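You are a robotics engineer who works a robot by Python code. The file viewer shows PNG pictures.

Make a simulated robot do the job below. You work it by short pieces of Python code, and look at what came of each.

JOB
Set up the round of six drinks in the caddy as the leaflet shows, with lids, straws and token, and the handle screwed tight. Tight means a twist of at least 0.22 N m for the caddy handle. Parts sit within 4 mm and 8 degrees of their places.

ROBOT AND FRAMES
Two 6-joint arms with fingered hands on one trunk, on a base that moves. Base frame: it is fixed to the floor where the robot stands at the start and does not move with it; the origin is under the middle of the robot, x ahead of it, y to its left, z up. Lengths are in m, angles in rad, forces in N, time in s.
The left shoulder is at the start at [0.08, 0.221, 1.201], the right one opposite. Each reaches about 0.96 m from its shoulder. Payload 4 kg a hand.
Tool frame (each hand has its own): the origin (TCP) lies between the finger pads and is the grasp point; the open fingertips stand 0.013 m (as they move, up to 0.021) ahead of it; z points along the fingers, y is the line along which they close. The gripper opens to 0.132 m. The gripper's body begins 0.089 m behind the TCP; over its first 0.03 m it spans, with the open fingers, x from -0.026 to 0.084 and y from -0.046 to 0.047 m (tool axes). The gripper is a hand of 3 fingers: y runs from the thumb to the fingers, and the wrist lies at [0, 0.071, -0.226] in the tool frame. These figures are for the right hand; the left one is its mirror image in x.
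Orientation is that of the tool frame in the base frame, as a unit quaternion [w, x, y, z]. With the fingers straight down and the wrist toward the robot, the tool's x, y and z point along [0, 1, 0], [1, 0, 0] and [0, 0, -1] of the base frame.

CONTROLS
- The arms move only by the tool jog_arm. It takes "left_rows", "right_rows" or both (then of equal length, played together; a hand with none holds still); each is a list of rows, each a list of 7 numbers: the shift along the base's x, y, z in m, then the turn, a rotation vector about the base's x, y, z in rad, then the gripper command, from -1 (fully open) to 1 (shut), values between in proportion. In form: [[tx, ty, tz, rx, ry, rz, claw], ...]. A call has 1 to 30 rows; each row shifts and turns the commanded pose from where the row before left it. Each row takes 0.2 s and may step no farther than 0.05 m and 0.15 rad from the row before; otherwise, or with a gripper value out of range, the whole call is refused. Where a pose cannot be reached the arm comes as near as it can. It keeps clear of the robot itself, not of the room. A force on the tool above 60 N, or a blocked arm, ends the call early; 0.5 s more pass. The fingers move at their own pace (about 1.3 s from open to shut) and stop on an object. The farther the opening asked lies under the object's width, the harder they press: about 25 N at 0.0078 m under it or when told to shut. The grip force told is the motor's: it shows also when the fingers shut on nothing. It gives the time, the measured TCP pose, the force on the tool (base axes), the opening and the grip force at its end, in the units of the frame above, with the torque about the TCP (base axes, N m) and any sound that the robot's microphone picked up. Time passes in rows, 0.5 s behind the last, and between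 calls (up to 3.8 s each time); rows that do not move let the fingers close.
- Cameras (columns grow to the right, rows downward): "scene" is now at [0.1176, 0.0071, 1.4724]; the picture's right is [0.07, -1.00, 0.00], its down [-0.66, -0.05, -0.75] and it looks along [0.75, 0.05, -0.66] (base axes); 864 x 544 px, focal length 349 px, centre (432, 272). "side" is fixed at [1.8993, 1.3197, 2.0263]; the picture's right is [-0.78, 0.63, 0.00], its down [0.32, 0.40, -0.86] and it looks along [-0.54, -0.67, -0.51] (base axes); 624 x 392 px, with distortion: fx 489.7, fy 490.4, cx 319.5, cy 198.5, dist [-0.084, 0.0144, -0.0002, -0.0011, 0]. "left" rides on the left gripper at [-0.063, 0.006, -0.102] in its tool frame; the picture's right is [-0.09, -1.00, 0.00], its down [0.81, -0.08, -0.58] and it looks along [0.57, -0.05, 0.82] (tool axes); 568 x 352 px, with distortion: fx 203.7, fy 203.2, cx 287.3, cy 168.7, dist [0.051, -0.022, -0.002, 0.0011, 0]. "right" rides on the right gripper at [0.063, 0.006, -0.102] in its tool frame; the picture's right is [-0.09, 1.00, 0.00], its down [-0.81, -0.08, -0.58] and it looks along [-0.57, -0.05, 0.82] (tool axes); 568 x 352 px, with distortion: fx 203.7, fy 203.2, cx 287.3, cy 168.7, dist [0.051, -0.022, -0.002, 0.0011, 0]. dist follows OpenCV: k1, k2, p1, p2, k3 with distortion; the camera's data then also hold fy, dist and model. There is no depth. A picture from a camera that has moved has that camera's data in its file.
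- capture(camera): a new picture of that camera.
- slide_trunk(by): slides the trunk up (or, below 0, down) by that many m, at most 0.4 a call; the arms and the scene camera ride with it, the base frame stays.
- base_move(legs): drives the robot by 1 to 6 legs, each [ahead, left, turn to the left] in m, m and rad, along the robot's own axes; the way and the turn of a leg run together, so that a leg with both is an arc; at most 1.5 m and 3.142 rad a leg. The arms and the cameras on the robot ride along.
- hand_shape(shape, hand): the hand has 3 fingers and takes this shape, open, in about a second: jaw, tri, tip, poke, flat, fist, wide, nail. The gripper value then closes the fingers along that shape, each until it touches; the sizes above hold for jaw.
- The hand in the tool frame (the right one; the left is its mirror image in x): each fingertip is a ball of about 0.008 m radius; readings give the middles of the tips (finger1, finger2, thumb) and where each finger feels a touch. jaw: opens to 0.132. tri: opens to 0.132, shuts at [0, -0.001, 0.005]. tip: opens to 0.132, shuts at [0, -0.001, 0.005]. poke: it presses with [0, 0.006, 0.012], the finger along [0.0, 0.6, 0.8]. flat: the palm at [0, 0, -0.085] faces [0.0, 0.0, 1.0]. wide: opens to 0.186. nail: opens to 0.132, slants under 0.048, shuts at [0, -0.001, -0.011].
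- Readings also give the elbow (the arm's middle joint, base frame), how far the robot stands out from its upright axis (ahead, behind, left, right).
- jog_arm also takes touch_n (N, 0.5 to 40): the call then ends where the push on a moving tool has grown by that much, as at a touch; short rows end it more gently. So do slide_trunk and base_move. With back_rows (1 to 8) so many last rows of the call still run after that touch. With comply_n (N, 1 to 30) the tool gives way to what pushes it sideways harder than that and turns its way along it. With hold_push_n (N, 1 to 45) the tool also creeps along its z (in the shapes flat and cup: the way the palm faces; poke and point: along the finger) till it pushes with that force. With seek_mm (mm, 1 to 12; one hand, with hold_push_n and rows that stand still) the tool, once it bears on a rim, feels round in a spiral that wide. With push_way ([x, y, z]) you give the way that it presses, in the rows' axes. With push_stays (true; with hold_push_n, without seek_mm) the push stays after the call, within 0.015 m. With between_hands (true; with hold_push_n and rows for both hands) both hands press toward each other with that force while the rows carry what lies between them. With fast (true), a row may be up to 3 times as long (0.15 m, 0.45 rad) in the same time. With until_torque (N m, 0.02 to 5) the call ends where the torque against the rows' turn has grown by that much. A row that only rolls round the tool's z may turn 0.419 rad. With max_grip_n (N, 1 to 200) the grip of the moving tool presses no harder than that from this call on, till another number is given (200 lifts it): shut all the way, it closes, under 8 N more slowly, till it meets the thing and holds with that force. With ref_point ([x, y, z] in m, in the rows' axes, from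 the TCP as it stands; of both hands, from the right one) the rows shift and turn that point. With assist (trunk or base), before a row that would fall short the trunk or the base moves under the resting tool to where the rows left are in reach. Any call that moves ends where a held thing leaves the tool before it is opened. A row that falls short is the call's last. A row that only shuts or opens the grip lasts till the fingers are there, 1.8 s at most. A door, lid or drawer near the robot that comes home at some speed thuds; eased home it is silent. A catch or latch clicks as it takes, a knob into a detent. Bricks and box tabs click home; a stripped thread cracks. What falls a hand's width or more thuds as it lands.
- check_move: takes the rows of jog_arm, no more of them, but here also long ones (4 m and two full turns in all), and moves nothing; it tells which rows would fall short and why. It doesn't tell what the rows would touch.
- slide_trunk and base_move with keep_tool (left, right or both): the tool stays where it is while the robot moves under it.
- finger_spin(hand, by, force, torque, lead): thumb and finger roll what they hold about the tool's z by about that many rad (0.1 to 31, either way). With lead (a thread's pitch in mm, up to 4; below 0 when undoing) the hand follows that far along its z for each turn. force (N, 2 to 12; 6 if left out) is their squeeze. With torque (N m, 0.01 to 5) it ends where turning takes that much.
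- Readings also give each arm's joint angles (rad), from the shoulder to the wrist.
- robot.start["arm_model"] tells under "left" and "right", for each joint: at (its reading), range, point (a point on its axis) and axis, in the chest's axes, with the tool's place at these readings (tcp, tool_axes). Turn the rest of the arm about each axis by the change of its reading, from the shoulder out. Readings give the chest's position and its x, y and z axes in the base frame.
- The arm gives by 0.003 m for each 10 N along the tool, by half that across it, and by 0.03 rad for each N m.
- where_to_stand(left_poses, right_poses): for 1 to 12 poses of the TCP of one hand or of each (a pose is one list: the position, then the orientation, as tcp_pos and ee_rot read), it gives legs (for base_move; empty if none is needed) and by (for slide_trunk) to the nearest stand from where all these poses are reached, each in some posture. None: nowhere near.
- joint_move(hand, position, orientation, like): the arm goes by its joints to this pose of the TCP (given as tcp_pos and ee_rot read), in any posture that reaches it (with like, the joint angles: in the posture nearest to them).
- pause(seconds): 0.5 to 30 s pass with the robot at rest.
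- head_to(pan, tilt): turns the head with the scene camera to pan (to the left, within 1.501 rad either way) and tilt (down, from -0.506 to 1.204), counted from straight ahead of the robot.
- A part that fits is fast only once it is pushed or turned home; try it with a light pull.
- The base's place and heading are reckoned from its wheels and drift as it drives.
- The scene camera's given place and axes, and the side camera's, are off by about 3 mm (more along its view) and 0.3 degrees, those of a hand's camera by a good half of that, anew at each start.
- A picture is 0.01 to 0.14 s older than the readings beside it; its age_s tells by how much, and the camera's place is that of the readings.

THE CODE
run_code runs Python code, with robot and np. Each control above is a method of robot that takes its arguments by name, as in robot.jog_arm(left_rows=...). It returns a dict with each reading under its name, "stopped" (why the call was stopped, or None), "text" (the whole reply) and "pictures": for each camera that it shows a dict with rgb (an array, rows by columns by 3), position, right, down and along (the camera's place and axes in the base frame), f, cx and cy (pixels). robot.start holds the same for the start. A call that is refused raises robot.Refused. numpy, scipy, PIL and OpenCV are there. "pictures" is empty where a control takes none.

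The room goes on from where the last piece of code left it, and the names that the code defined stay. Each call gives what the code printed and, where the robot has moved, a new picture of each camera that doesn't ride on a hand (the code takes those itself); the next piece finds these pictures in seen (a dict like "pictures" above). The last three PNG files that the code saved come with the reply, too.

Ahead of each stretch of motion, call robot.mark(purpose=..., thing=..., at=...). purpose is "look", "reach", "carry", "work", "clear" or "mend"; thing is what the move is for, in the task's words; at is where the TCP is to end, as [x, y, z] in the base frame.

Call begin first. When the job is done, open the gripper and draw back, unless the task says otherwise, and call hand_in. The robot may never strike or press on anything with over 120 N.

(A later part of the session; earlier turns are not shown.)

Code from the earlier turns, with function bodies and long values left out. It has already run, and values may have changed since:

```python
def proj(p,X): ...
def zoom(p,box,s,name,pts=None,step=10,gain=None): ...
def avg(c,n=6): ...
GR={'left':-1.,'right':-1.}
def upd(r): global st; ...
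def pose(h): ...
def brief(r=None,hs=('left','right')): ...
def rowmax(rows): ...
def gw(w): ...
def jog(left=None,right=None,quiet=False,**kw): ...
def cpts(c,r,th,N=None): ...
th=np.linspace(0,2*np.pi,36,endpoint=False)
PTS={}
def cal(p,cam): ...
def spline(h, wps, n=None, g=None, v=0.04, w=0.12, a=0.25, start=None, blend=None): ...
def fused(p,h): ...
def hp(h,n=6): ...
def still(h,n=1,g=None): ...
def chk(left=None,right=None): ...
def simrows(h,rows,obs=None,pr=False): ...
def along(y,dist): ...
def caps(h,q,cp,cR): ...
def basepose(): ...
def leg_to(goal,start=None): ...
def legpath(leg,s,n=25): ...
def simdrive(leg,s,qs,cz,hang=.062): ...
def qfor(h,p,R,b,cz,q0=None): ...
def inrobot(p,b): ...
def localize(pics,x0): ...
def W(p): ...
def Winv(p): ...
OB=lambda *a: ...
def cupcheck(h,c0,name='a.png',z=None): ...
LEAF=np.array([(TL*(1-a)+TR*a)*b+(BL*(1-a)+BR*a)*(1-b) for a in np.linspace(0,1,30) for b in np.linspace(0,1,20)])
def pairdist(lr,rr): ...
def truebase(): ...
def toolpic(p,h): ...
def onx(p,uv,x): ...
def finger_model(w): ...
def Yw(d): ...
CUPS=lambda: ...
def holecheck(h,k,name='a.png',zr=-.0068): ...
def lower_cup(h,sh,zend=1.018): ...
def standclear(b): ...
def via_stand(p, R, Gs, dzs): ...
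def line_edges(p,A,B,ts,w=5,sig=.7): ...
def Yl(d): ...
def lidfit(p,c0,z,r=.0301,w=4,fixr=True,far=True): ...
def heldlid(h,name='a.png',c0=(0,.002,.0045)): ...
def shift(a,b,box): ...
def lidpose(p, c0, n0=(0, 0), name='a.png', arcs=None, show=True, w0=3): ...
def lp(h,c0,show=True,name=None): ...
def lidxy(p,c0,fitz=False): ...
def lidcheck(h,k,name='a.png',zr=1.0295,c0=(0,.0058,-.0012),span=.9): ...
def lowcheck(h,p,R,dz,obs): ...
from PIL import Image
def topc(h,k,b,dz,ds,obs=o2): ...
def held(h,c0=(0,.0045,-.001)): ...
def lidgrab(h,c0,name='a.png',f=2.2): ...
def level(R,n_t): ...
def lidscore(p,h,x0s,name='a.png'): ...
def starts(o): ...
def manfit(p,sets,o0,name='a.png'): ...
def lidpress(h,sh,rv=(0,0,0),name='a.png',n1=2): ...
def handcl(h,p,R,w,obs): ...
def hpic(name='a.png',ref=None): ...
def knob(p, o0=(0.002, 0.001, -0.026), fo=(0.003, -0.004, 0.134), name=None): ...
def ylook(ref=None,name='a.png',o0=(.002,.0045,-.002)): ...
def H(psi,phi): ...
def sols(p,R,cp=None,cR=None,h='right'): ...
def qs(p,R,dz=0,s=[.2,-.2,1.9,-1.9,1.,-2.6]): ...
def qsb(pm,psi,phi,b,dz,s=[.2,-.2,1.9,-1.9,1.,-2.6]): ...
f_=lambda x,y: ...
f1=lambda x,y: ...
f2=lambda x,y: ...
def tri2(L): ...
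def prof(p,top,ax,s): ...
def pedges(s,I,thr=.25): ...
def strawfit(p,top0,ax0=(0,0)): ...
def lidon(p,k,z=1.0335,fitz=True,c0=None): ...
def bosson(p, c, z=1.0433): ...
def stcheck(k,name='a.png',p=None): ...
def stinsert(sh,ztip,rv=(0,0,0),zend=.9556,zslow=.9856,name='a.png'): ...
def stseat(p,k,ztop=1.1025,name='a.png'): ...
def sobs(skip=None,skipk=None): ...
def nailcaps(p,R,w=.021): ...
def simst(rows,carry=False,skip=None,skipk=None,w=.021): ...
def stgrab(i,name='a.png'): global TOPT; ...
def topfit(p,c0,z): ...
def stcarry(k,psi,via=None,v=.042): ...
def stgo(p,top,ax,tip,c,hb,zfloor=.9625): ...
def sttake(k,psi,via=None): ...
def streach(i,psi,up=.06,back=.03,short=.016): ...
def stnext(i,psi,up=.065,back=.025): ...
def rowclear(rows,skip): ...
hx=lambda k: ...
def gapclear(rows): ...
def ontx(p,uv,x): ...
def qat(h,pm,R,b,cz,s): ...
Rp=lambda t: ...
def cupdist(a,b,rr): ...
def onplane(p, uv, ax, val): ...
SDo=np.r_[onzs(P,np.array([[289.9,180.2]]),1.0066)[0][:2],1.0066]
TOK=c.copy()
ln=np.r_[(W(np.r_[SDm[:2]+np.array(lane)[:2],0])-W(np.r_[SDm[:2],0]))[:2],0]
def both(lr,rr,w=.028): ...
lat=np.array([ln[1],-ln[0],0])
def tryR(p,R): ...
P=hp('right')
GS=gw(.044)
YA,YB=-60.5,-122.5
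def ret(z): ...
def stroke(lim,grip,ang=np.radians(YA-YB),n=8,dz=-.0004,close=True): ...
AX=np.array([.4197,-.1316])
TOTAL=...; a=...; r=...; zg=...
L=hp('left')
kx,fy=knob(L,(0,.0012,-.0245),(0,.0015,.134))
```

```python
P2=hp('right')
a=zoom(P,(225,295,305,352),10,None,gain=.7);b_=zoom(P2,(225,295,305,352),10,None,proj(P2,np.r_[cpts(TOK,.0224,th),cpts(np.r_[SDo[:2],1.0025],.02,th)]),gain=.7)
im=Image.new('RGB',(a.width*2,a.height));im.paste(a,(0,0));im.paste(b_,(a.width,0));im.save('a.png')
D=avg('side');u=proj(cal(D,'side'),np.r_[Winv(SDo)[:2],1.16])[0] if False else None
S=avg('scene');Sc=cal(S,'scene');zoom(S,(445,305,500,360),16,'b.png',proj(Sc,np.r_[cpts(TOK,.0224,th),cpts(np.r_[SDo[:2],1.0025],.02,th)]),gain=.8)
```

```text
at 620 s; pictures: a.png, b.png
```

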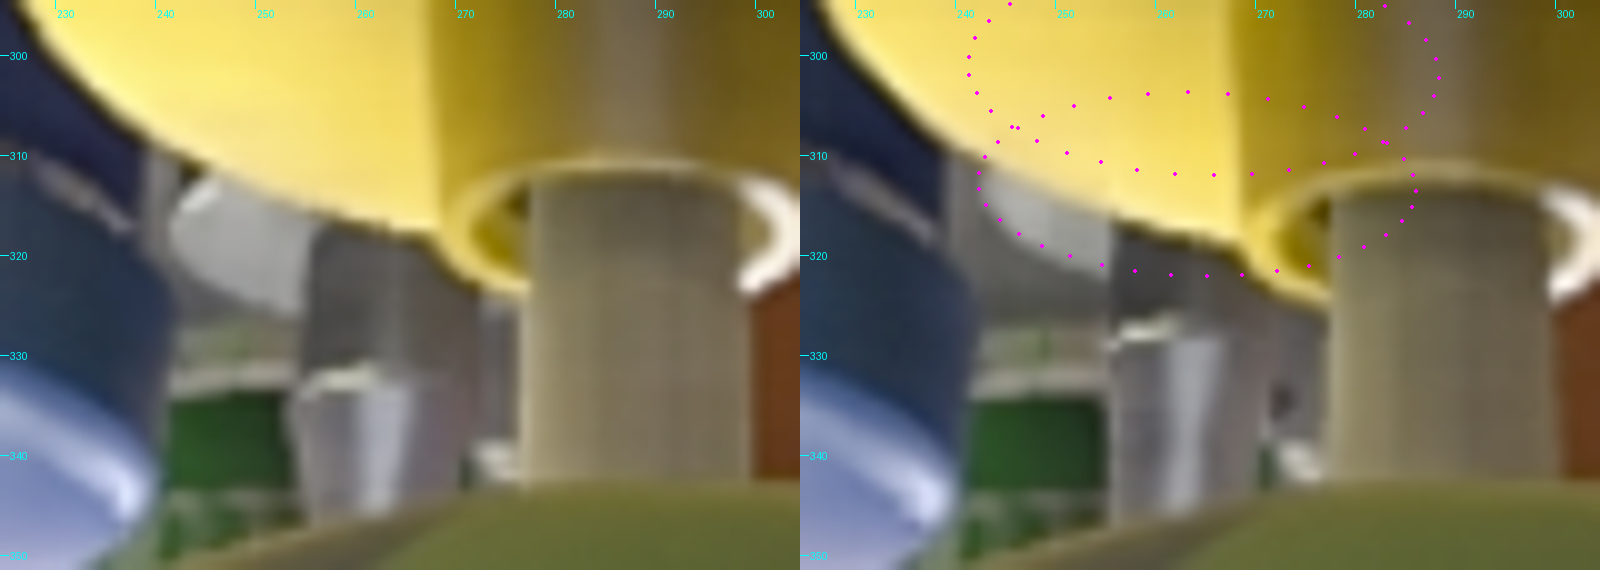

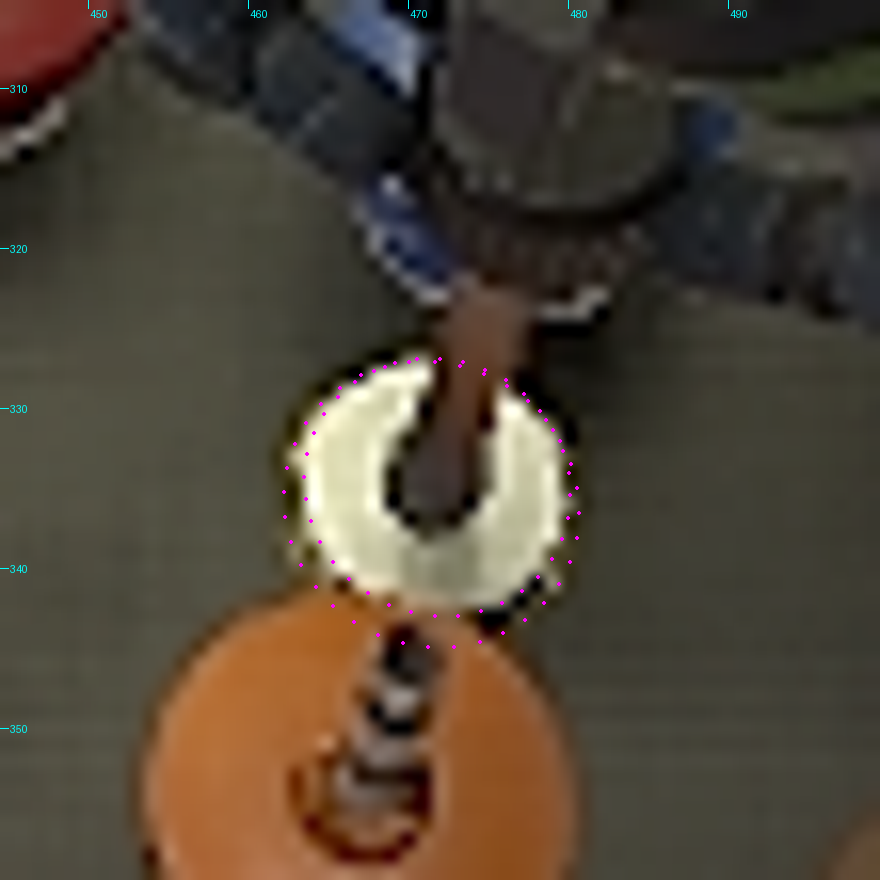

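```python
AX=np.array([.4199,-.1313]);zg=1.1362
def shoulder(p):
    g=p['rgb'].astype(float).sum(2)[316:338,257:262].mean(1);i=g[3:-3].argmax()+3;w_=g[i-1:i+2]-g[i-2:i+3].min();return 316+i+(w_[2]-w_[0])/w_.sum()
print(shoulder(P),shoulder(P2))
for i in range(7):
    zg-=.00028
    ret(zg)
    r,a=stroke(.15,12,dz=-.0003);TOTAL+=a
    if r['stopped']:break
P3=hp('right');print(shoulder(P3),TOTAL)
L=hp('left');kx,fy=knob(L,(0,.0012,-.0255),(0,.0015,.134));print(kx,fy,L['t'],TOTAL)
a=zoom(P2,(225,295,305,352),10,None,gain=.7);b_=zoom(P3,(225,295,305,352),10,None,gain=.7)
im=Image.new('RGB',(a.width*2,a.height));im.paste(a,(0,0));im.paste(b_,(a.width,0));im.save('a.png')
```

```text
332.68718737976144 327.8376251788269
t 625.8 turned 1.08 [ 0.4184 -0.1323  1.1359] F [0.7, 1.1, -1.0] T [0.07, -0.03, 0.05] w 0.0276 g 12.2 right [-0.7, 0.5, 10.9] None []
t 631.1 turned 1.08 [ 0.4203 -0.1325  1.1359] F [1.2, 0.6, 1.9] T [0.08, -0.07, 0.01] w 0.0286 g 8.3 right [-0.7, 0.9, 11.0] None []
t 637.1 turned 1.08 [ 0.4179 -0.1313  1.1346] F [3.8, 0.4, 0.8] T [0.15, -0.09, 0.04] w 0.028 g 11.7 right [-0.7, 0.6, 13.6] None []
t 643.4 turned 1.08 [ 0.418  -0.1319  1.1361] F [2.3, 2.8, 0.1] T [0.08, -0.08, 0.06] w 0.0272 g 12.3 right [-0.3, -0.6, 13.3] None []
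t 649.2 turned 1.08 [ 0.4185 -0.1331  1.1356] F [1.0, 1.6, 0.7] T [0.09, -0.04, 0.02] w 0.0285 g 12.5 right [-1.1, 1.5, 13.3] None []
t 655.0 turned 1.08 [ 0.4177 -0.1333  1.1337] F [-3.1, 4.1, 2.1] T [0.04, -0.05, 0.01] w 0.0278 g 12.0 right [1.2, -3.0, 12.4] None []
t 661.3 turned 0.53 [ 0.4211 -0.1335  1.1341] F [2.3, -0.3, 0.9] T [0.07, -0.01, -0.13] w 0.0281 g 12.6 right [-0.9, 0.9, 10.6] stopped in row 6 (left hand): the torque grew by the amount asked; the commanded pose is now the measured one []
325.3650852483321 19.358684572918513
knob [ 0.0013  0.0023 -0.0254] 0.11 [14, 9] foot [0.0029 0.0022 0.1336] 0.32 lean [ 0.016 -0.002]
[ 0.4197 -0.1315  1.1609] [ 0.4172 -0.1312  1.0019] [ 0.4205 -0.1339  1.1355] 19.358684572918513
at 661 s; pictures: scene, side, a.png
```

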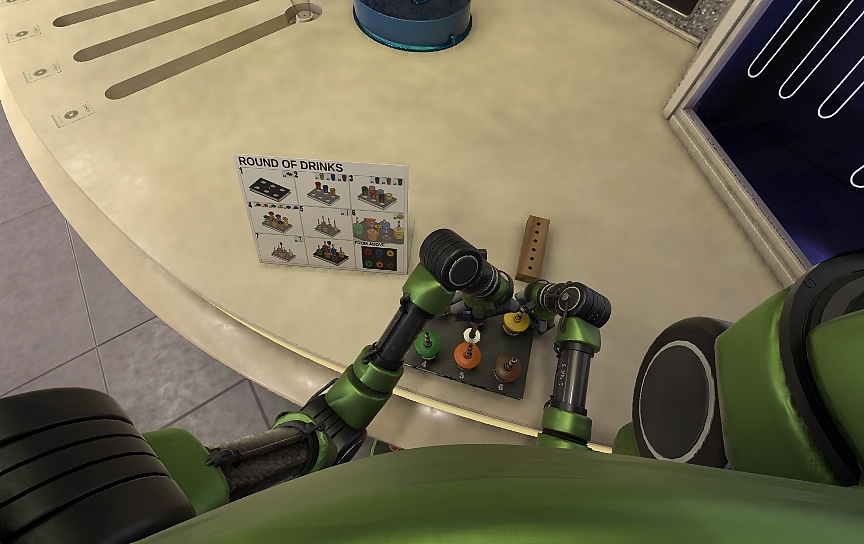

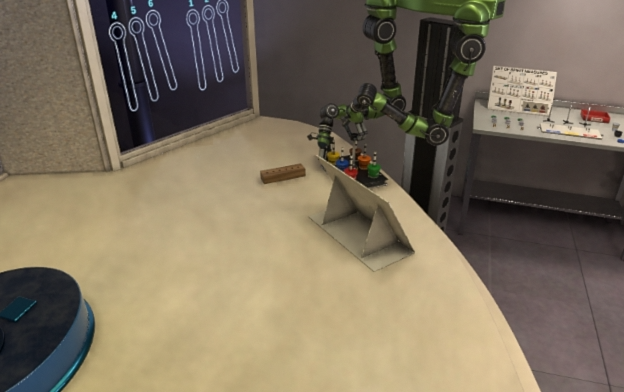

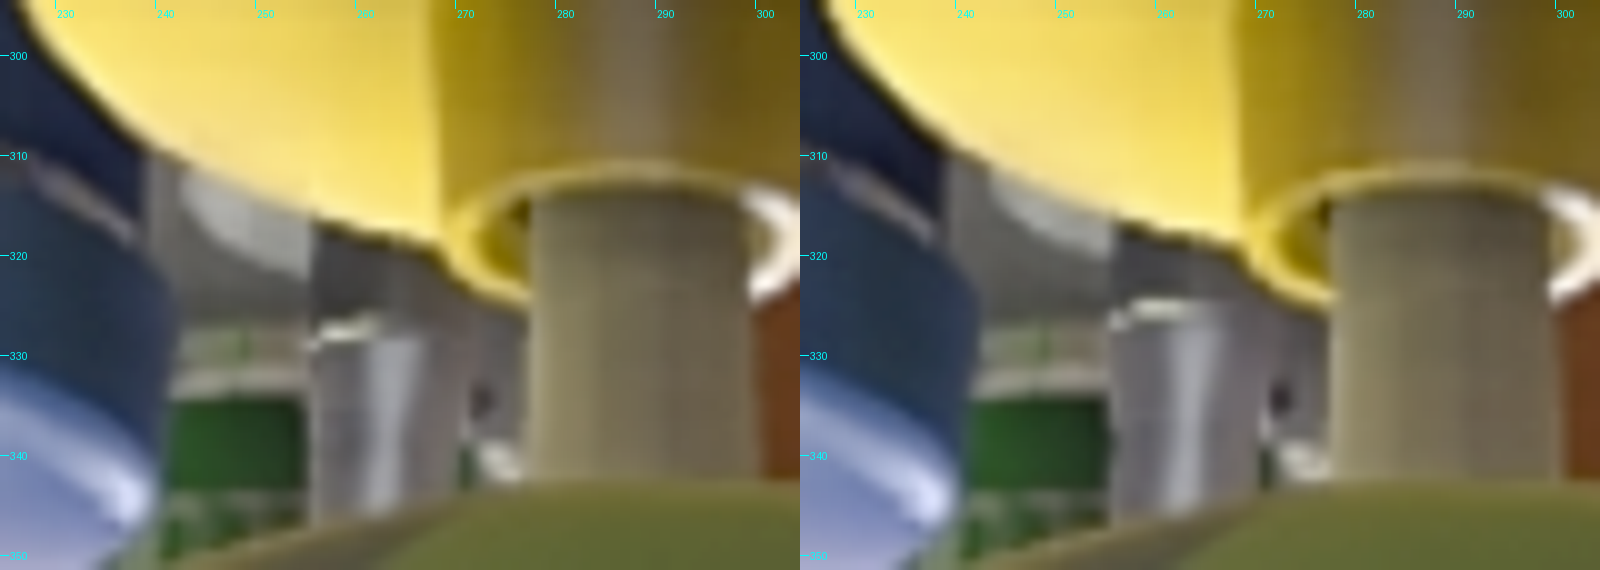

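```python
def tight(ang,n,lim,grip=None):
    p,R=pose('left');a0=np.arctan2(-R[1,1],-R[0,1]);ref=np.r_[(R[:,1]*.0015)[:2],0]
    rows=(still('left',1,1.0) if grip else [])+[[0,0,0,0,0,-ang/n,1.0]]*n
    r=jog(left=rows,until_torque=lim,ref_point=[float(x) for x in ref],quiet=True,**({'max_grip_n':grip} if grip else {}))
    p,R=pose('left');a1=np.arctan2(-R[1,1],-R[0,1])
    print('t',r['clock'],'turned %.3f yaw %.1f'%(a0-a1,np.degrees(a1)),p,'F',r['left_force'],'T',r['left_torque'],'w',r['left_width'],'g',r['left_grasp_force'],'right',r['right_force'],r['right_torque'],r['stopped'],r['left_fingertips'],[l for l in r['text'].split('\n') if 'sound' in l or 'heard' in l or 'micro' in l])
    return r
La=L
r=tight(.12,4,.42,22)
L=hp('left')
a=zoom(La,(230,120,340,230),7,None,gain=.45);b_=zoom(L,(230,120,340,230),7,None,gain=.45)
im=Image.new('RGB',(a.width*2,a.height));im.paste(a,(0,0));im.paste(b_,(a.width,0));im.save('a.png')
```

```text
t 662.7 turned 0.110 yaw -103.3 [ 0.4206 -0.1333  1.1341] F [0.8, -1.4, -0.4] T [0.25, 0.02, 0.23] w 0.0284 g 21.6 right [-0.4, 0.5, 11.4] [0.0, 0.02, -0.01] None [[-0.0122, 0.022, -0.0114], [0.012, 0.0228, -0.0103], [0.0005, -0.022, -0.0135]] []
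at 663 s; pictures: scene, side, a.png
```

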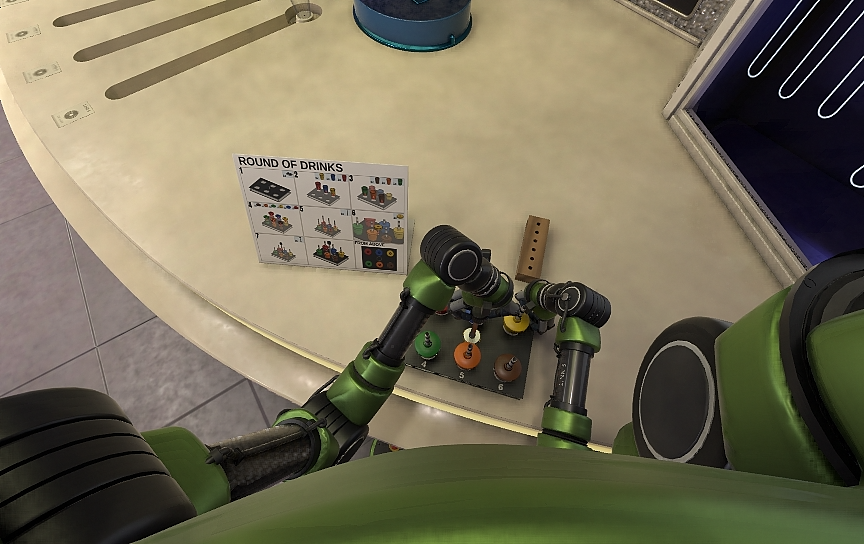

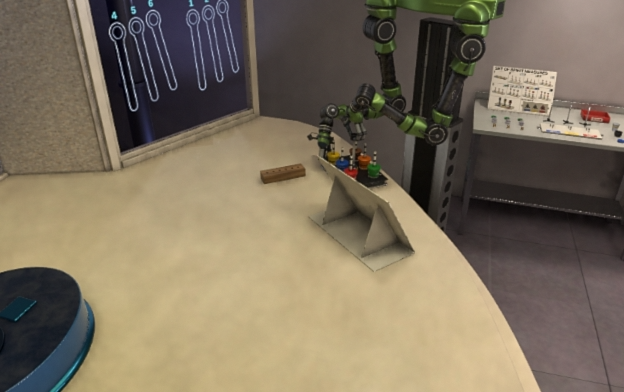

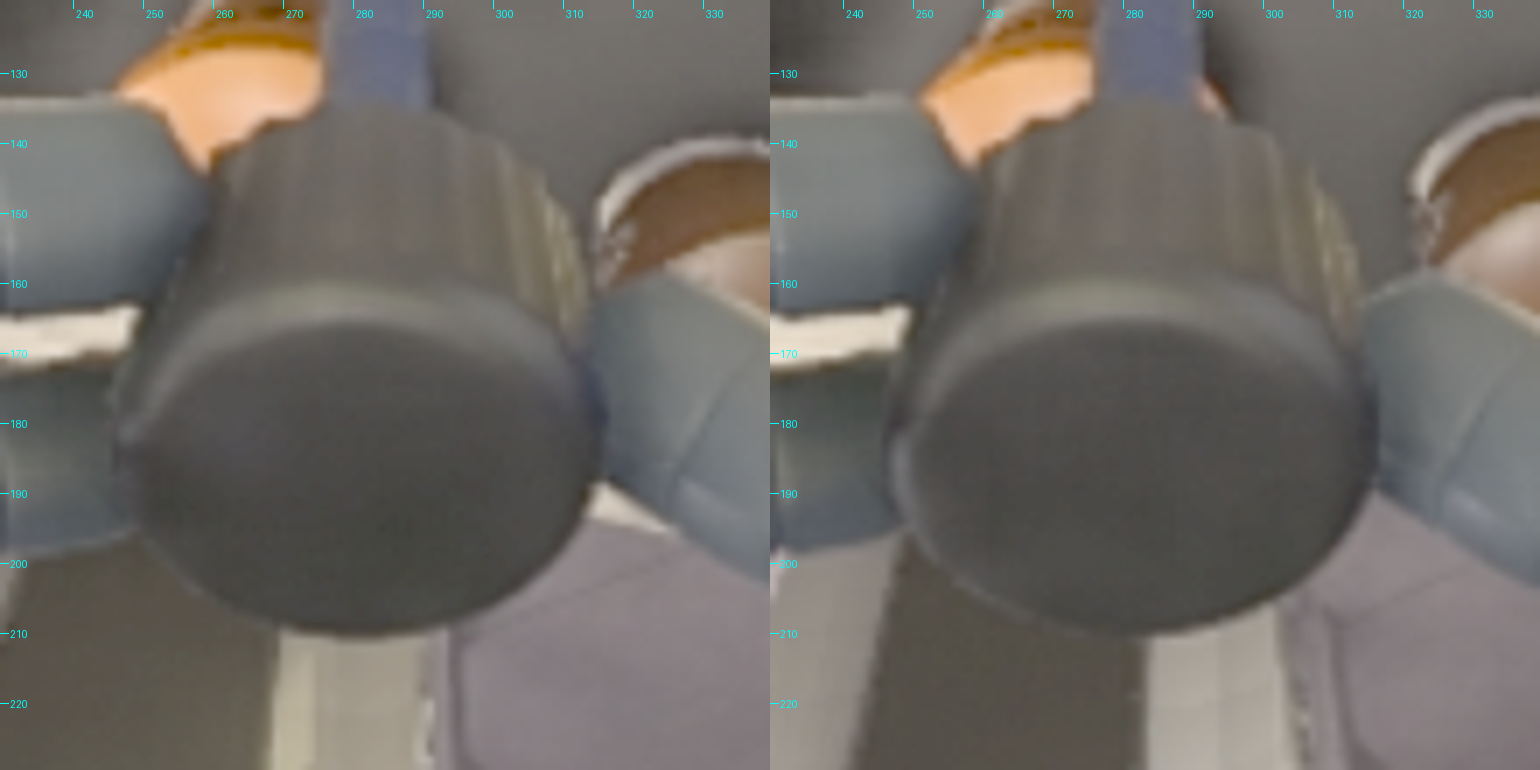

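```python
La=L
r=tight(.09,3,.2)
L=hp('left')
a=zoom(La,(230,120,340,230),7,None,gain=.45);b_=zoom(L,(230,120,340,230),7,None,gain=.45)
im=Image.new('RGB',(a.width*2,a.height));im.paste(a,(0,0));im.paste(b_,(a.width,0));im.save('a.png')
```

```text
t 663.5 turned 0.087 yaw -108.3 [ 0.421  -0.1355  1.1344] F [-0.8, -3.3, -0.6] T [0.19, 0.01, 0.31] w 0.0283 g 22.2 right [-0.6, 3.2, 11.3] [0.0, 0.04, 0.03] None [[-0.0122, 0.022, -0.0114], [0.012, 0.0228, -0.0103], [0.0005, -0.022, -0.0135]] []
at 664 s; pictures: scene, side, a.png
```

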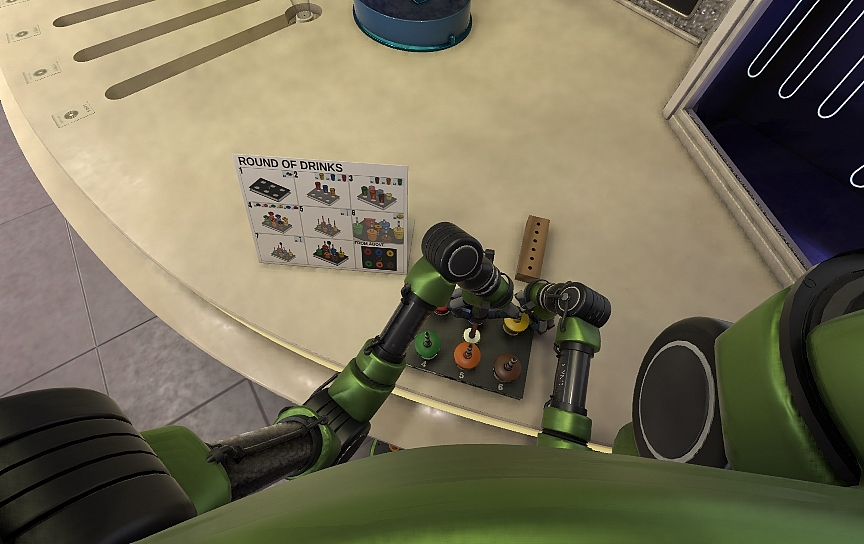

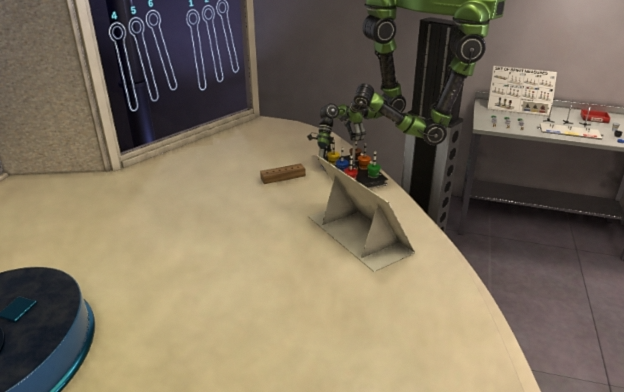

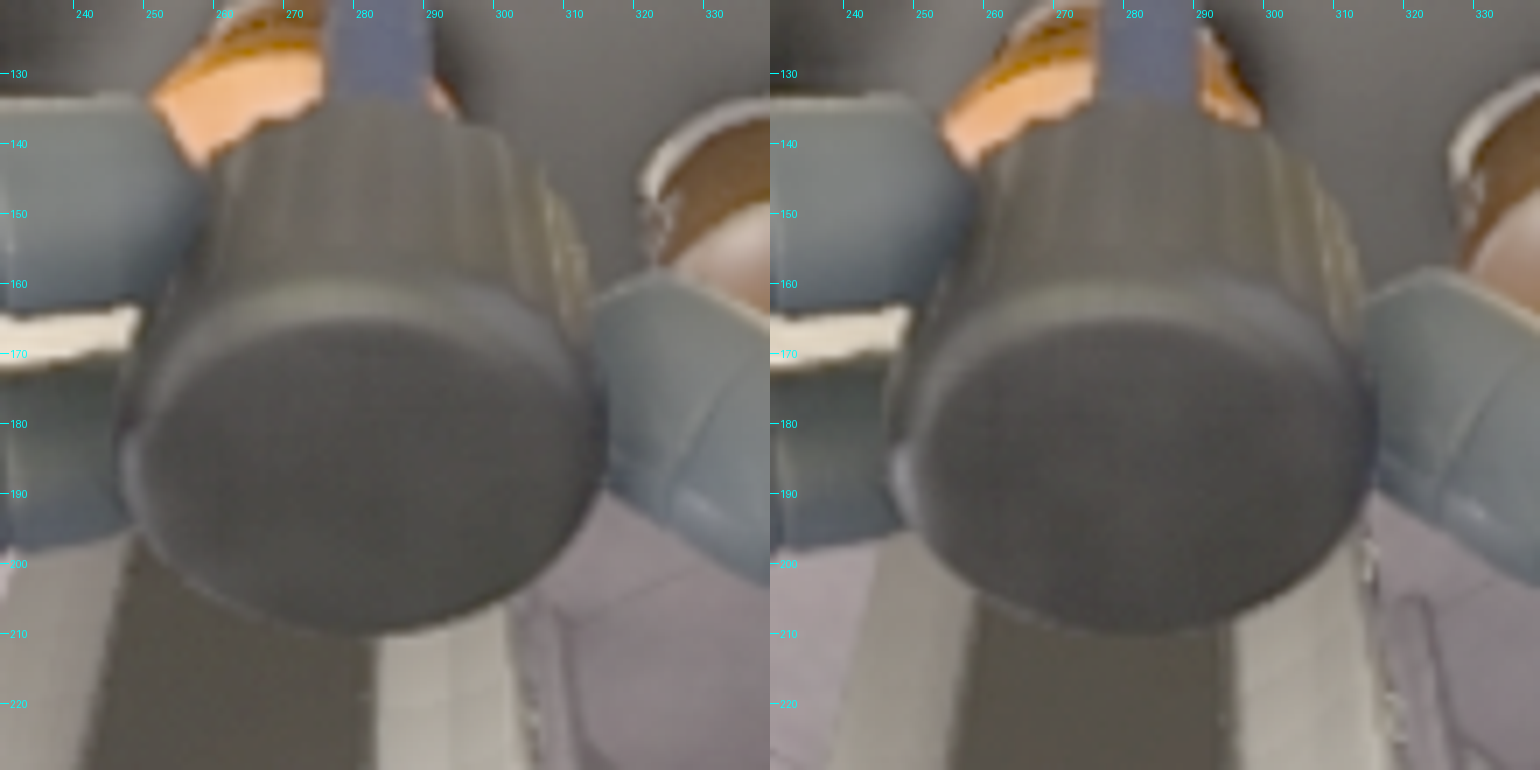

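```python
r=tight(.036,2,.15)
P4=hp('right');print(shoulder(P4))
print(robot.start.keys())
print({k:robot.start[k] for k in robot.start if 'tcp_pos' in k or 'ee_rot' in k})
```

```text
t 664.2 turned 0.036 yaw -110.4 [ 0.4209 -0.1356  1.1344] F [0.2, 0.4, -0.2] T [0.23, 0.03, 0.25] w 0.0283 g 21.7 right [-0.6, 1.0, 11.3] [0.02, 0.03, 0.01] None [[-0.0122, 0.022, -0.0114], [0.012, 0.0228, -0.0103], [0.0005, -0.022, -0.0135]] []
325.3805506216696
dict_keys(['stopped', 'text', 'clock', 'left_tcp_pos', 'left_ee_rot', 'left_force', 'left_torque', 'left_width', 'left_grasp_force', 'left_shape', 'left_fingertips', 'left_joint angles', 'left_elbow', 'right_tcp_pos', 'right_ee_rot', 'right_force', 'right_torque', 'right_width', 'right_grasp_force', 'right_shape', 'right_fingertips', 'right_joint angles', 'right_elbow', 'trunk travel left (down, up)', 'robot x, y, heading', 'stands out', 'chest position', 'chest axes', 'head pan, tilt', 'pictures', 'arm_model'])
{'left_tcp_pos': [0.4453, 0.5982, 0.6572], 'left_ee_rot': [-0.003, 0.685, 0.685, 0.247], 'right_tcp_pos': [0.2753, -0.1982, 1.2676], 'right_ee_rot': [0.0, 0.707, 0.707, 0.0]}
at 664 s; pictures: scene, side
```

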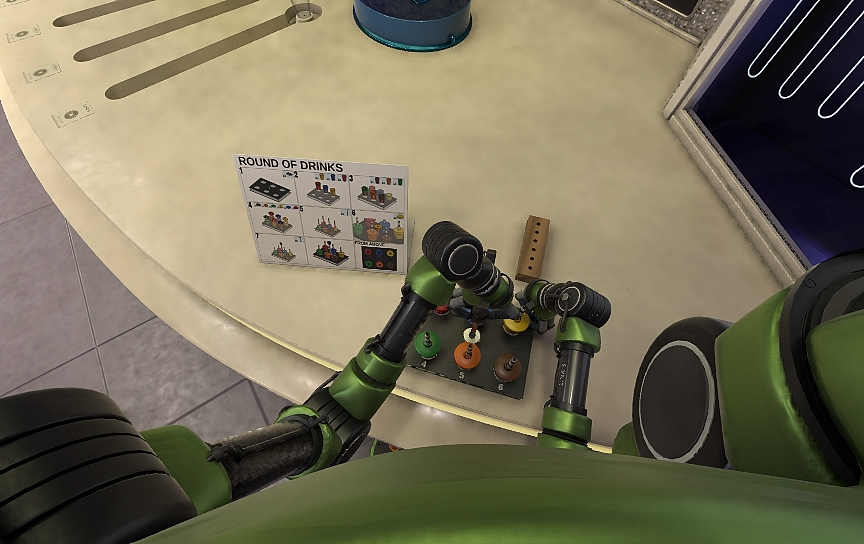

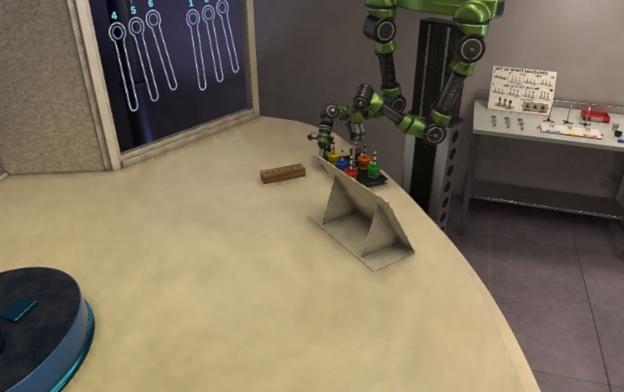

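```python
La=hp('left')
r=tight(.105,3,.18)
L=hp('left')
a=zoom(La,(230,120,340,230),7,None,gain=.45);b_=zoom(L,(230,120,340,230),7,None,gain=.45)
im=Image.new('RGB',(a.width*2,a.height));im.paste(a,(0,0));im.paste(b_,(a.width,0));im.save('a.png')
print(r['text'])
```

```text
t 665.1 turned 0.100 yaw -116.1 [ 0.4207 -0.1356  1.1344] F [1.2, 0.9, -0.5] T [0.21, 0.01, 0.29] w 0.0283 g 22.3 right [-1.0, 0.3, 11.0] [-0.03, 0.03, 0.02] None [[-0.0122, 0.022, -0.0114], [0.012, 0.0228, -0.0103], [0.0005, -0.022, -0.0135]] []
clock: 665.1
left_tcp_pos: [0.4207, -0.1356, 1.1344]
left_ee_rot: [-0.005, 0.226, 0.974, 0.003]
left_force: [1.2, 0.9, -0.5]
left_torque: [0.21, 0.01, 0.29]
left_width: 0.0283
left_grasp_force: 22.3
left_shape: nail
left_fingertips: [[-0.0122, 0.022, -0.0114], [0.012, 0.0228, -0.0103], [0.0005, -0.022, -0.0135]]
left_touch: [[-0.0073, 0.0177, -0.0054], [0.0069, 0.0186, -0.0044], [0.0013, -0.0161, -0.0134]]
left_joint angles: [-0.799, 0.18, 0.0, 1.962, 0.682, -1.827, 2.178]
left_elbow: [0.2295, 0.1434, 1.2076]
right_tcp_pos: [0.4578, -0.2856, 0.9792]
right_ee_rot: [0.0, 0.85, -0.526, 0.0]
right_force: [-1.0, 0.3, 11.0]
right_still pressing with: 12
right_torque: [-0.03, 0.03, 0.02]
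right_width: 0.0001
right_grasp_force: 7.2
right_shape: nail
right_fingertips: [[0.0126, 0.0037, -0.0127], [-0.0116, 0.0039, -0.0128], [0.0007, -0.0021, -0.0146]]
right_joint angles: [0.412, -0.374, 0.0, 2.049, -2.602, 1.218, -0.918]
right_elbow: [0.0715, -0.1869, 1.2061]
left joints allow a turn about the tool's z of: [0.175, -0.873]
trunk travel left (down, up): [-0.823, 0.017]
robot x, y, heading: [0.0831, -0.007, 0.026]
stands out: [0.432, 0.29, 0.322, 0.38]
chest position: [0.0843, -0.007, 1.5698]
chest axes: [[0.9997, 0.0252, -0.0008], [-0.0252, 0.9997, 0.0002], [0.0008, -0.0001, 1.0]]
head pan, tilt: [-0.122, 1.08]
at 665 s; pictures: scene, side, a.png
```

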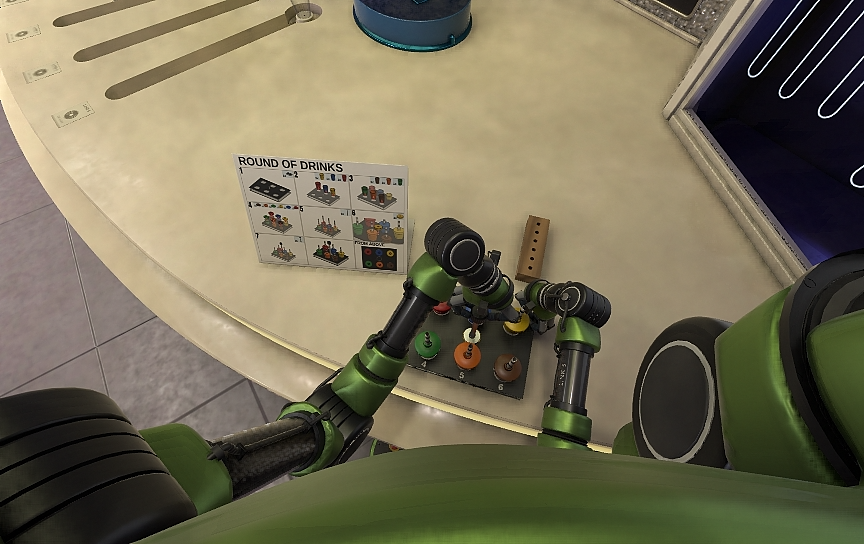

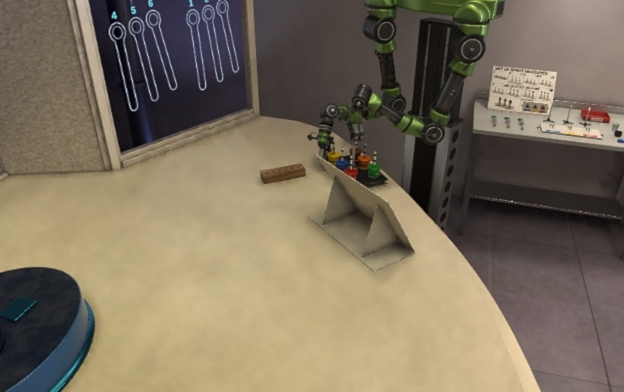

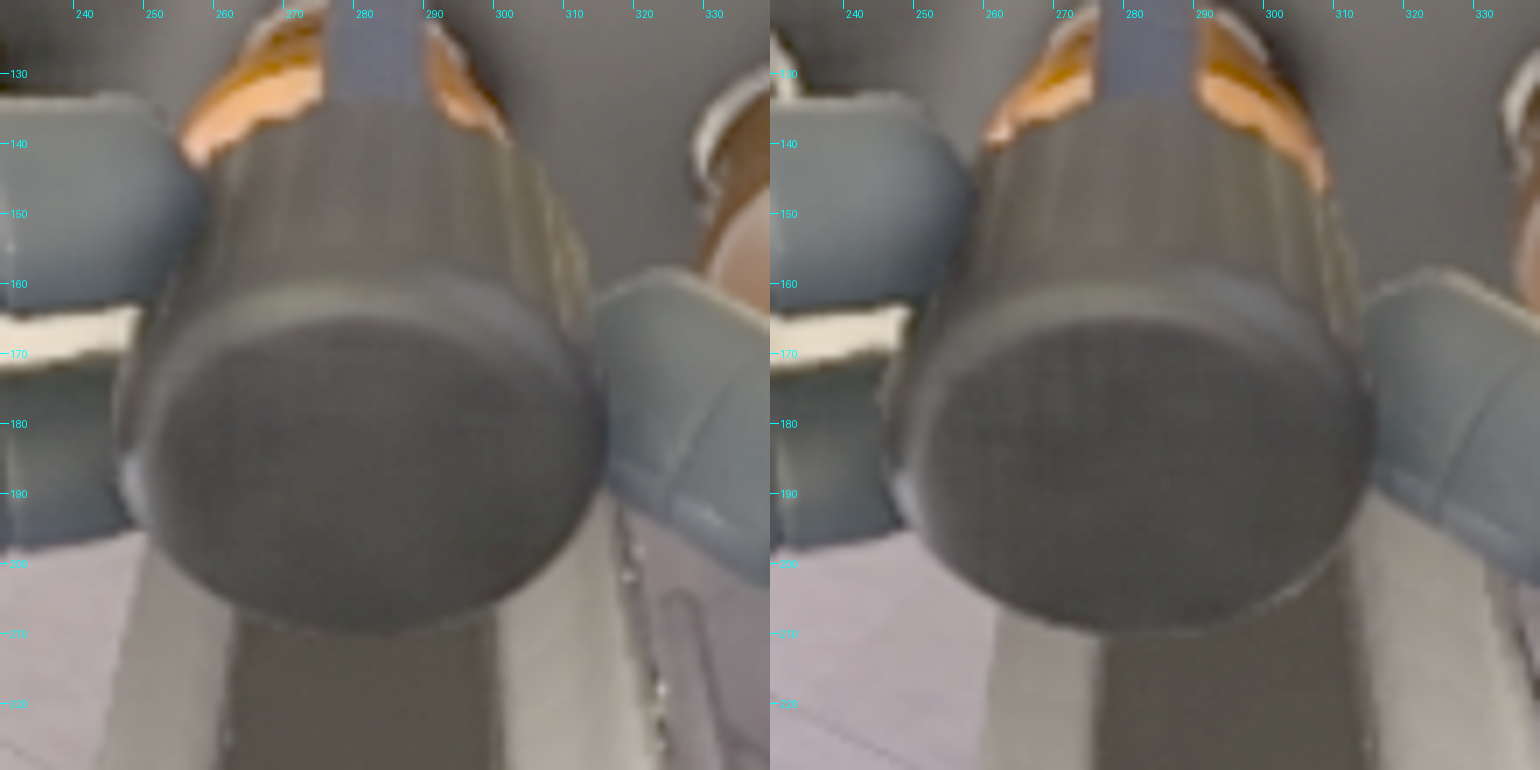

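```python
r=tight(.14,4,.15)
L=hp('left');kx,fy=knob(L,(0,.002,-.0255),(0,.0015,.134));print(kx,fy,L['t'])
P4=hp('right');print(shoulder(P4))
zoom(L,(200,50,380,240),5,'a.png',gain=.7)
```

```text
t 666.3 turned 0.147 yaw -124.6 [ 0.4205 -0.1354  1.1342] F [0.2, -0.7, 2.2] T [0.23, -0.04, 0.37] w 0.0284 g 22.0 right [-0.3, 0.3, 11.6] [-0.03, 0.03, 0.01] None [[-0.0122, 0.022, -0.0114], [0.012, 0.0228, -0.0103], [0.0005, -0.022, -0.0135]] []
knob [ 0.0008  0.0012 -0.0255] 0.14 [15, 9] foot [0.0015 0.0013 0.1335] 0.48 lean [ 0.011 -0.012]
[ 0.4199 -0.1327  1.1608] [ 0.4181 -0.1308  1.0018] [ 0.4197 -0.134   1.1352]
325.82545325275504
at 666 s; pictures: scene, side, a.png
```

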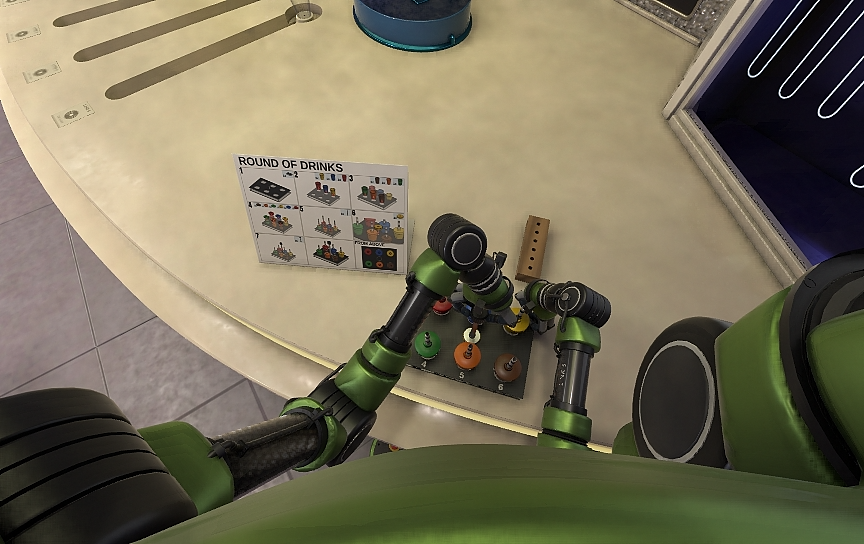

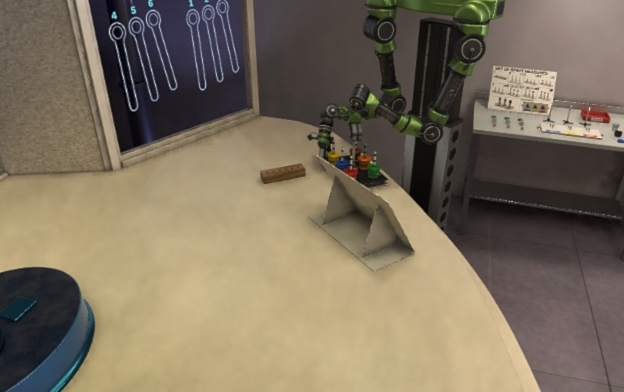

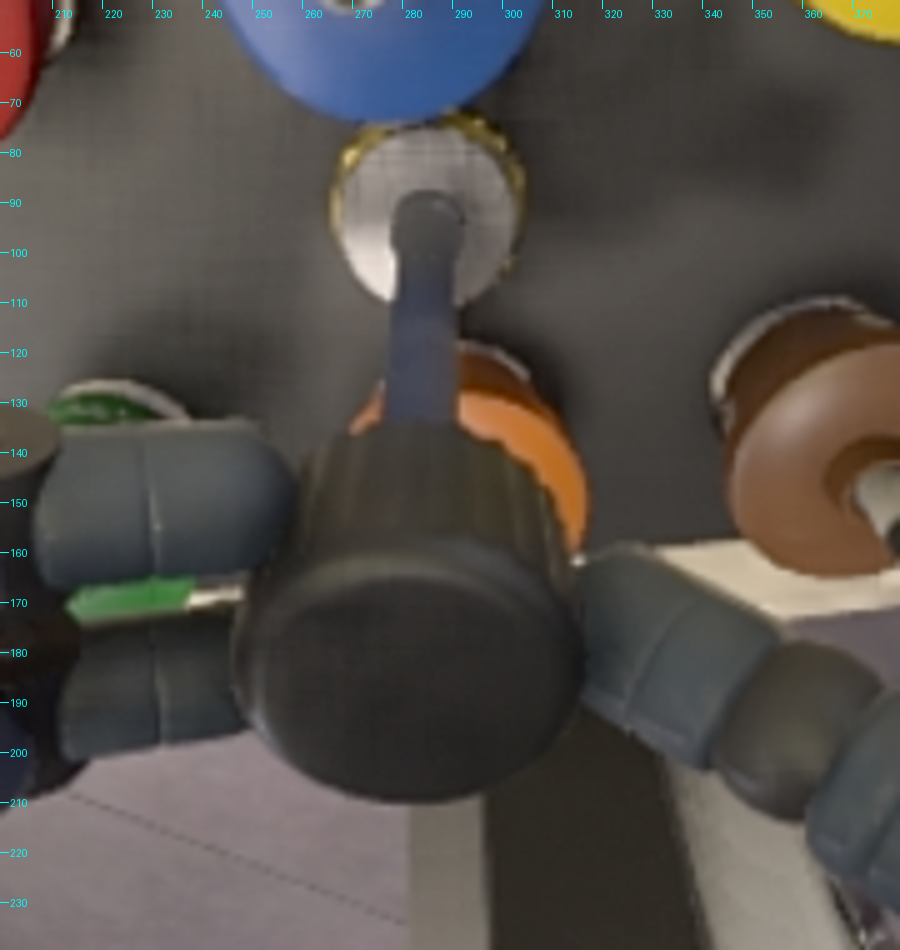

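```python
pl0,Rl0=pose('left');pr0,Rr0=pose('right');G6=gw(.056)
plE=W(np.array([.53,.13,1.22]));prE=W(np.array([.615,-.40,1.14]))
lr=spline('left',[(np.r_[pl0[:2],1.19],Yw(-98)),(np.r_[pl0[:2],1.2]+.1*ln,Yw(-72)),(plE,Yw(-50))],n=18,g=G6,blend=.012)
for i in range(10,18):lr[i][6]=-1.0
o=(-ln+lat)/np.sqrt(2)
rr=spline('right',[(pr0+[0,0,.008],None),(pr0+.022*o+[0,0,.025],None),(prE,Yw(28))],n=18,g=1.0,blend=.008)
for i in range(10,18):rr[i][6]=-1.0
p=pl0.copy();q=pr0.copy()
for a,b_ in zip(lr,rr):p=p+a[:3];q=q+b_[:3];print((p-pl0).round(3),(q-pr0).round(3))
print(pairdist(lr,rr),rowmax(lr),rowmax(rr));simrows('left',lr,obs=OB(LEAF,CUPS()));print(chk(lr,rr))
```

```text
[0.    0.    0.003] [0.    0.    0.003]
[0.    0.    0.009] [ 0.001 -0.001  0.008]
[0.    0.    0.018] [ 0.003 -0.008  0.014]
[0.    0.    0.031] [ 0.007 -0.016  0.022]
[0.    0.    0.046] [ 0.011 -0.025  0.032]
[0.003 0.007 0.056] [ 0.014 -0.033  0.044]
[0.011 0.026 0.059] [ 0.017 -0.04   0.055]
[0.019 0.046 0.061] [ 0.02  -0.048  0.067]
[0.027 0.065 0.063] [ 0.024 -0.055  0.079]
[0.035 0.085 0.065] [ 0.027 -0.063  0.09 ]
[0.039 0.114 0.068] [ 0.03  -0.071  0.102]
[0.042 0.146 0.072] [ 0.033 -0.078  0.113]
[0.044 0.178 0.075] [ 0.036 -0.086  0.125]
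[0.047 0.21  0.079] [ 0.04  -0.093  0.136]
[0.049 0.237 0.082] [ 0.042 -0.1    0.146]
[0.05  0.257 0.084] [ 0.045 -0.105  0.154]
[0.051 0.27  0.085] [ 0.046 -0.108  0.158]
[0.052 0.276 0.086] [ 0.046 -0.109  0.161]
0.06 (np.float64(0.032), np.float64(0.096)) (np.float64(0.014), np.float64(0.006))
left 18 rows (np.float64(0.032), np.float64(0.096)) joint margin 0.05 clear 0.089 ikerr 0.0000 arm low 1.136 [-0.08  0.01  2.49  0.58 -1.96  2.6 ]
True
at 666 s; pictures: scene, side
```

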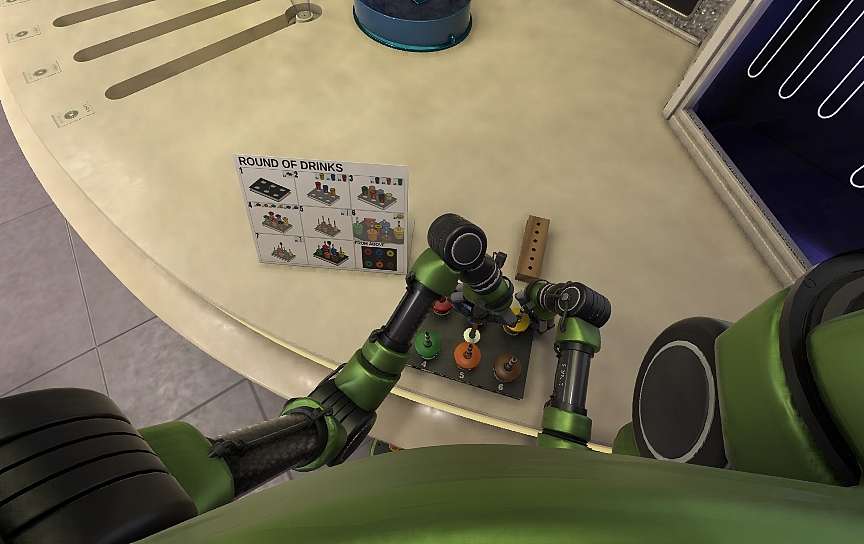

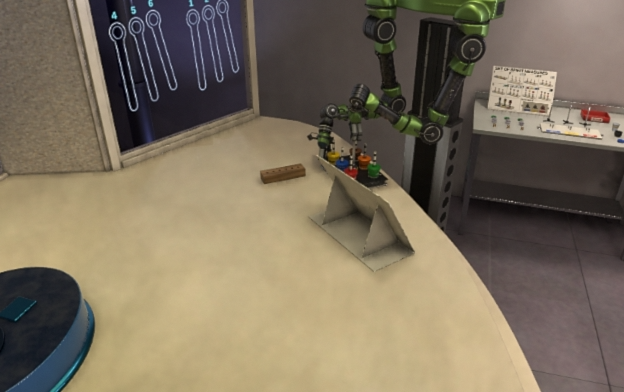

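```python
rr=spline('right',[(pr0+[0,0,.015],None),(pr0+.022*o+[0,0,.03],None),(prE,Yw(28))],n=18,g=1.0,blend=.005)
for i in range(10,18):rr[i][6]=-1.0
robot.mark(purpose='clear',thing='handle',at=[float(x) for x in plE])
r=jog(left=still('left',1,G6))
r=jog(left=lr,right=rr);print(r['text'])
S=avg('scene');Sc=cal(S,'scene');P=hp('right');L=hp('left')
ov=np.concatenate([cpts(np.r_[W(PTS['h%d'%i])[:2],1.0335],.030,th[::2]) for i in range(1,7)]+[cpts(np.r_[W(PTS['h%d'%i])[:2],1.102],.0045,th[::6]) for i in range(1,7)]+[W(np.array([PTS[k] for k in('c1','c3','c4','c6')]))])
zoom(S,(390,270,550,410),7,'a.png',proj(Sc,ov),gain=.75)
zoom(P,(150,120,420,352),4,'b.png',gain=.75)
Image.fromarray(L['rgb']).resize((1136,704),Image.BICUBIC).save('c.png')
```

```text
t 667.5 stopped: None | base [0.0831, -0.007, 0.026] chest z 1.5697
  left [0.4195, -0.1338, 1.1343] yaw -125.3 z [-0.008  0.002 -1.   ] F [0.4, -0.1, 0.2] T [-0.03, 0.0, 0.01] w 0.0553 g 0.1 q [-0.791  0.202  1.929  0.742 -1.906  2.058]
  + left_mean force [0.34, -0.21, 0.66]
  + right_mean force [-0.01, 0.84, 11.46]
  + right_still pressing with 12
  + left joints allow a turn about the tool's z of [0.175, -1.047]
t 671.6 stopped: None | base [0.0831, -0.007, 0.026] chest z 1.5701
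  left [0.4731, 0.1431, 1.2199] yaw -56.5 z [ 0.006  0.002 -1.   ] F [-0.5, 0.0, 0.5] T [0.0, 0.02, 0.0] w 0.1321 g 0.2 q [-0.075  0.002  2.496  0.593 -1.958  2.587]
  right [0.5016, -0.3946, 1.1332] yaw 22.2 z [-0.001  0.003 -1.   ] F [-1.0, 0.2, 0.8] T [-0.01, 0.02, -0.05] w 0.1317 g 0.0 q [ 0.661 -0.023  2.208 -2.548  1.74  -0.784]
  + left joints allow a turn about the tool's z of [0.0, -0.524]
  + right joints allow a turn about the tool's z of [0.349, -0.349]
clock: 671.6
left_tcp_pos: [0.4731, 0.1431, 1.2199]
left_ee_rot: [0.003, -0.288, 0.958, 0.0]
left_force: [-0.5, 0.0, 0.5]
left_torque: [0.0, 0.02, 0.0]
left_width: 0.1321
left_grasp_force: 0.2
left_shape: nail
left_fingertips: [[-0.0123, 0.0739, 0.0058], [0.0123, 0.0742, 0.0058], [0.0004, -0.0756, 0.0044]]
left_joint angles: [-0.075, 0.002, 0.0, 2.496, 0.593, -1.958, 2.587]
left_elbow: [0.1962, 0.2158, 1.1961]
right_tcp_pos: [0.5016, -0.3946, 1.1332]
right_ee_rot: [-0.001, 0.83, -0.558, -0.001]
right_force: [-1.0, 0.2, 0.8]
right_torque: [-0.01, 0.02, -0.05]
right_width: 0.1317
right_grasp_force: 0.0
right_shape: nail
right_fingertips: [[0.0123, 0.0747, 0.0047], [-0.0122, 0.0738, 0.004], [0.0004, -0.0747, 0.0051]]
right_joint angles: [0.661, -0.023, 0.0, 2.208, -2.548, 1.74, -0.784]
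right_elbow: [0.1918, -0.2455, 1.1923]
left joints allow a turn about the tool's z of: [0.0, -0.524]
right joints allow a turn about the tool's z of: [0.349, -0.349]
trunk travel left (down, up): [-0.823, 0.017]
robot x, y, heading: [0.0831, -0.007, 0.026]
stands out: [0.493, 0.29, 0.297, 0.488]
chest position: [0.0857, -0.0067, 1.5701]
chest axes: [[0.9997, 0.0252, -0.0016], [-0.0252, 0.9997, 0.0004], [0.0016, -0.0004, 1.0]]
head pan, tilt: [-0.122, 1.08]
at 672 s; pictures: scene, side, a.png, b.png, c.png
```

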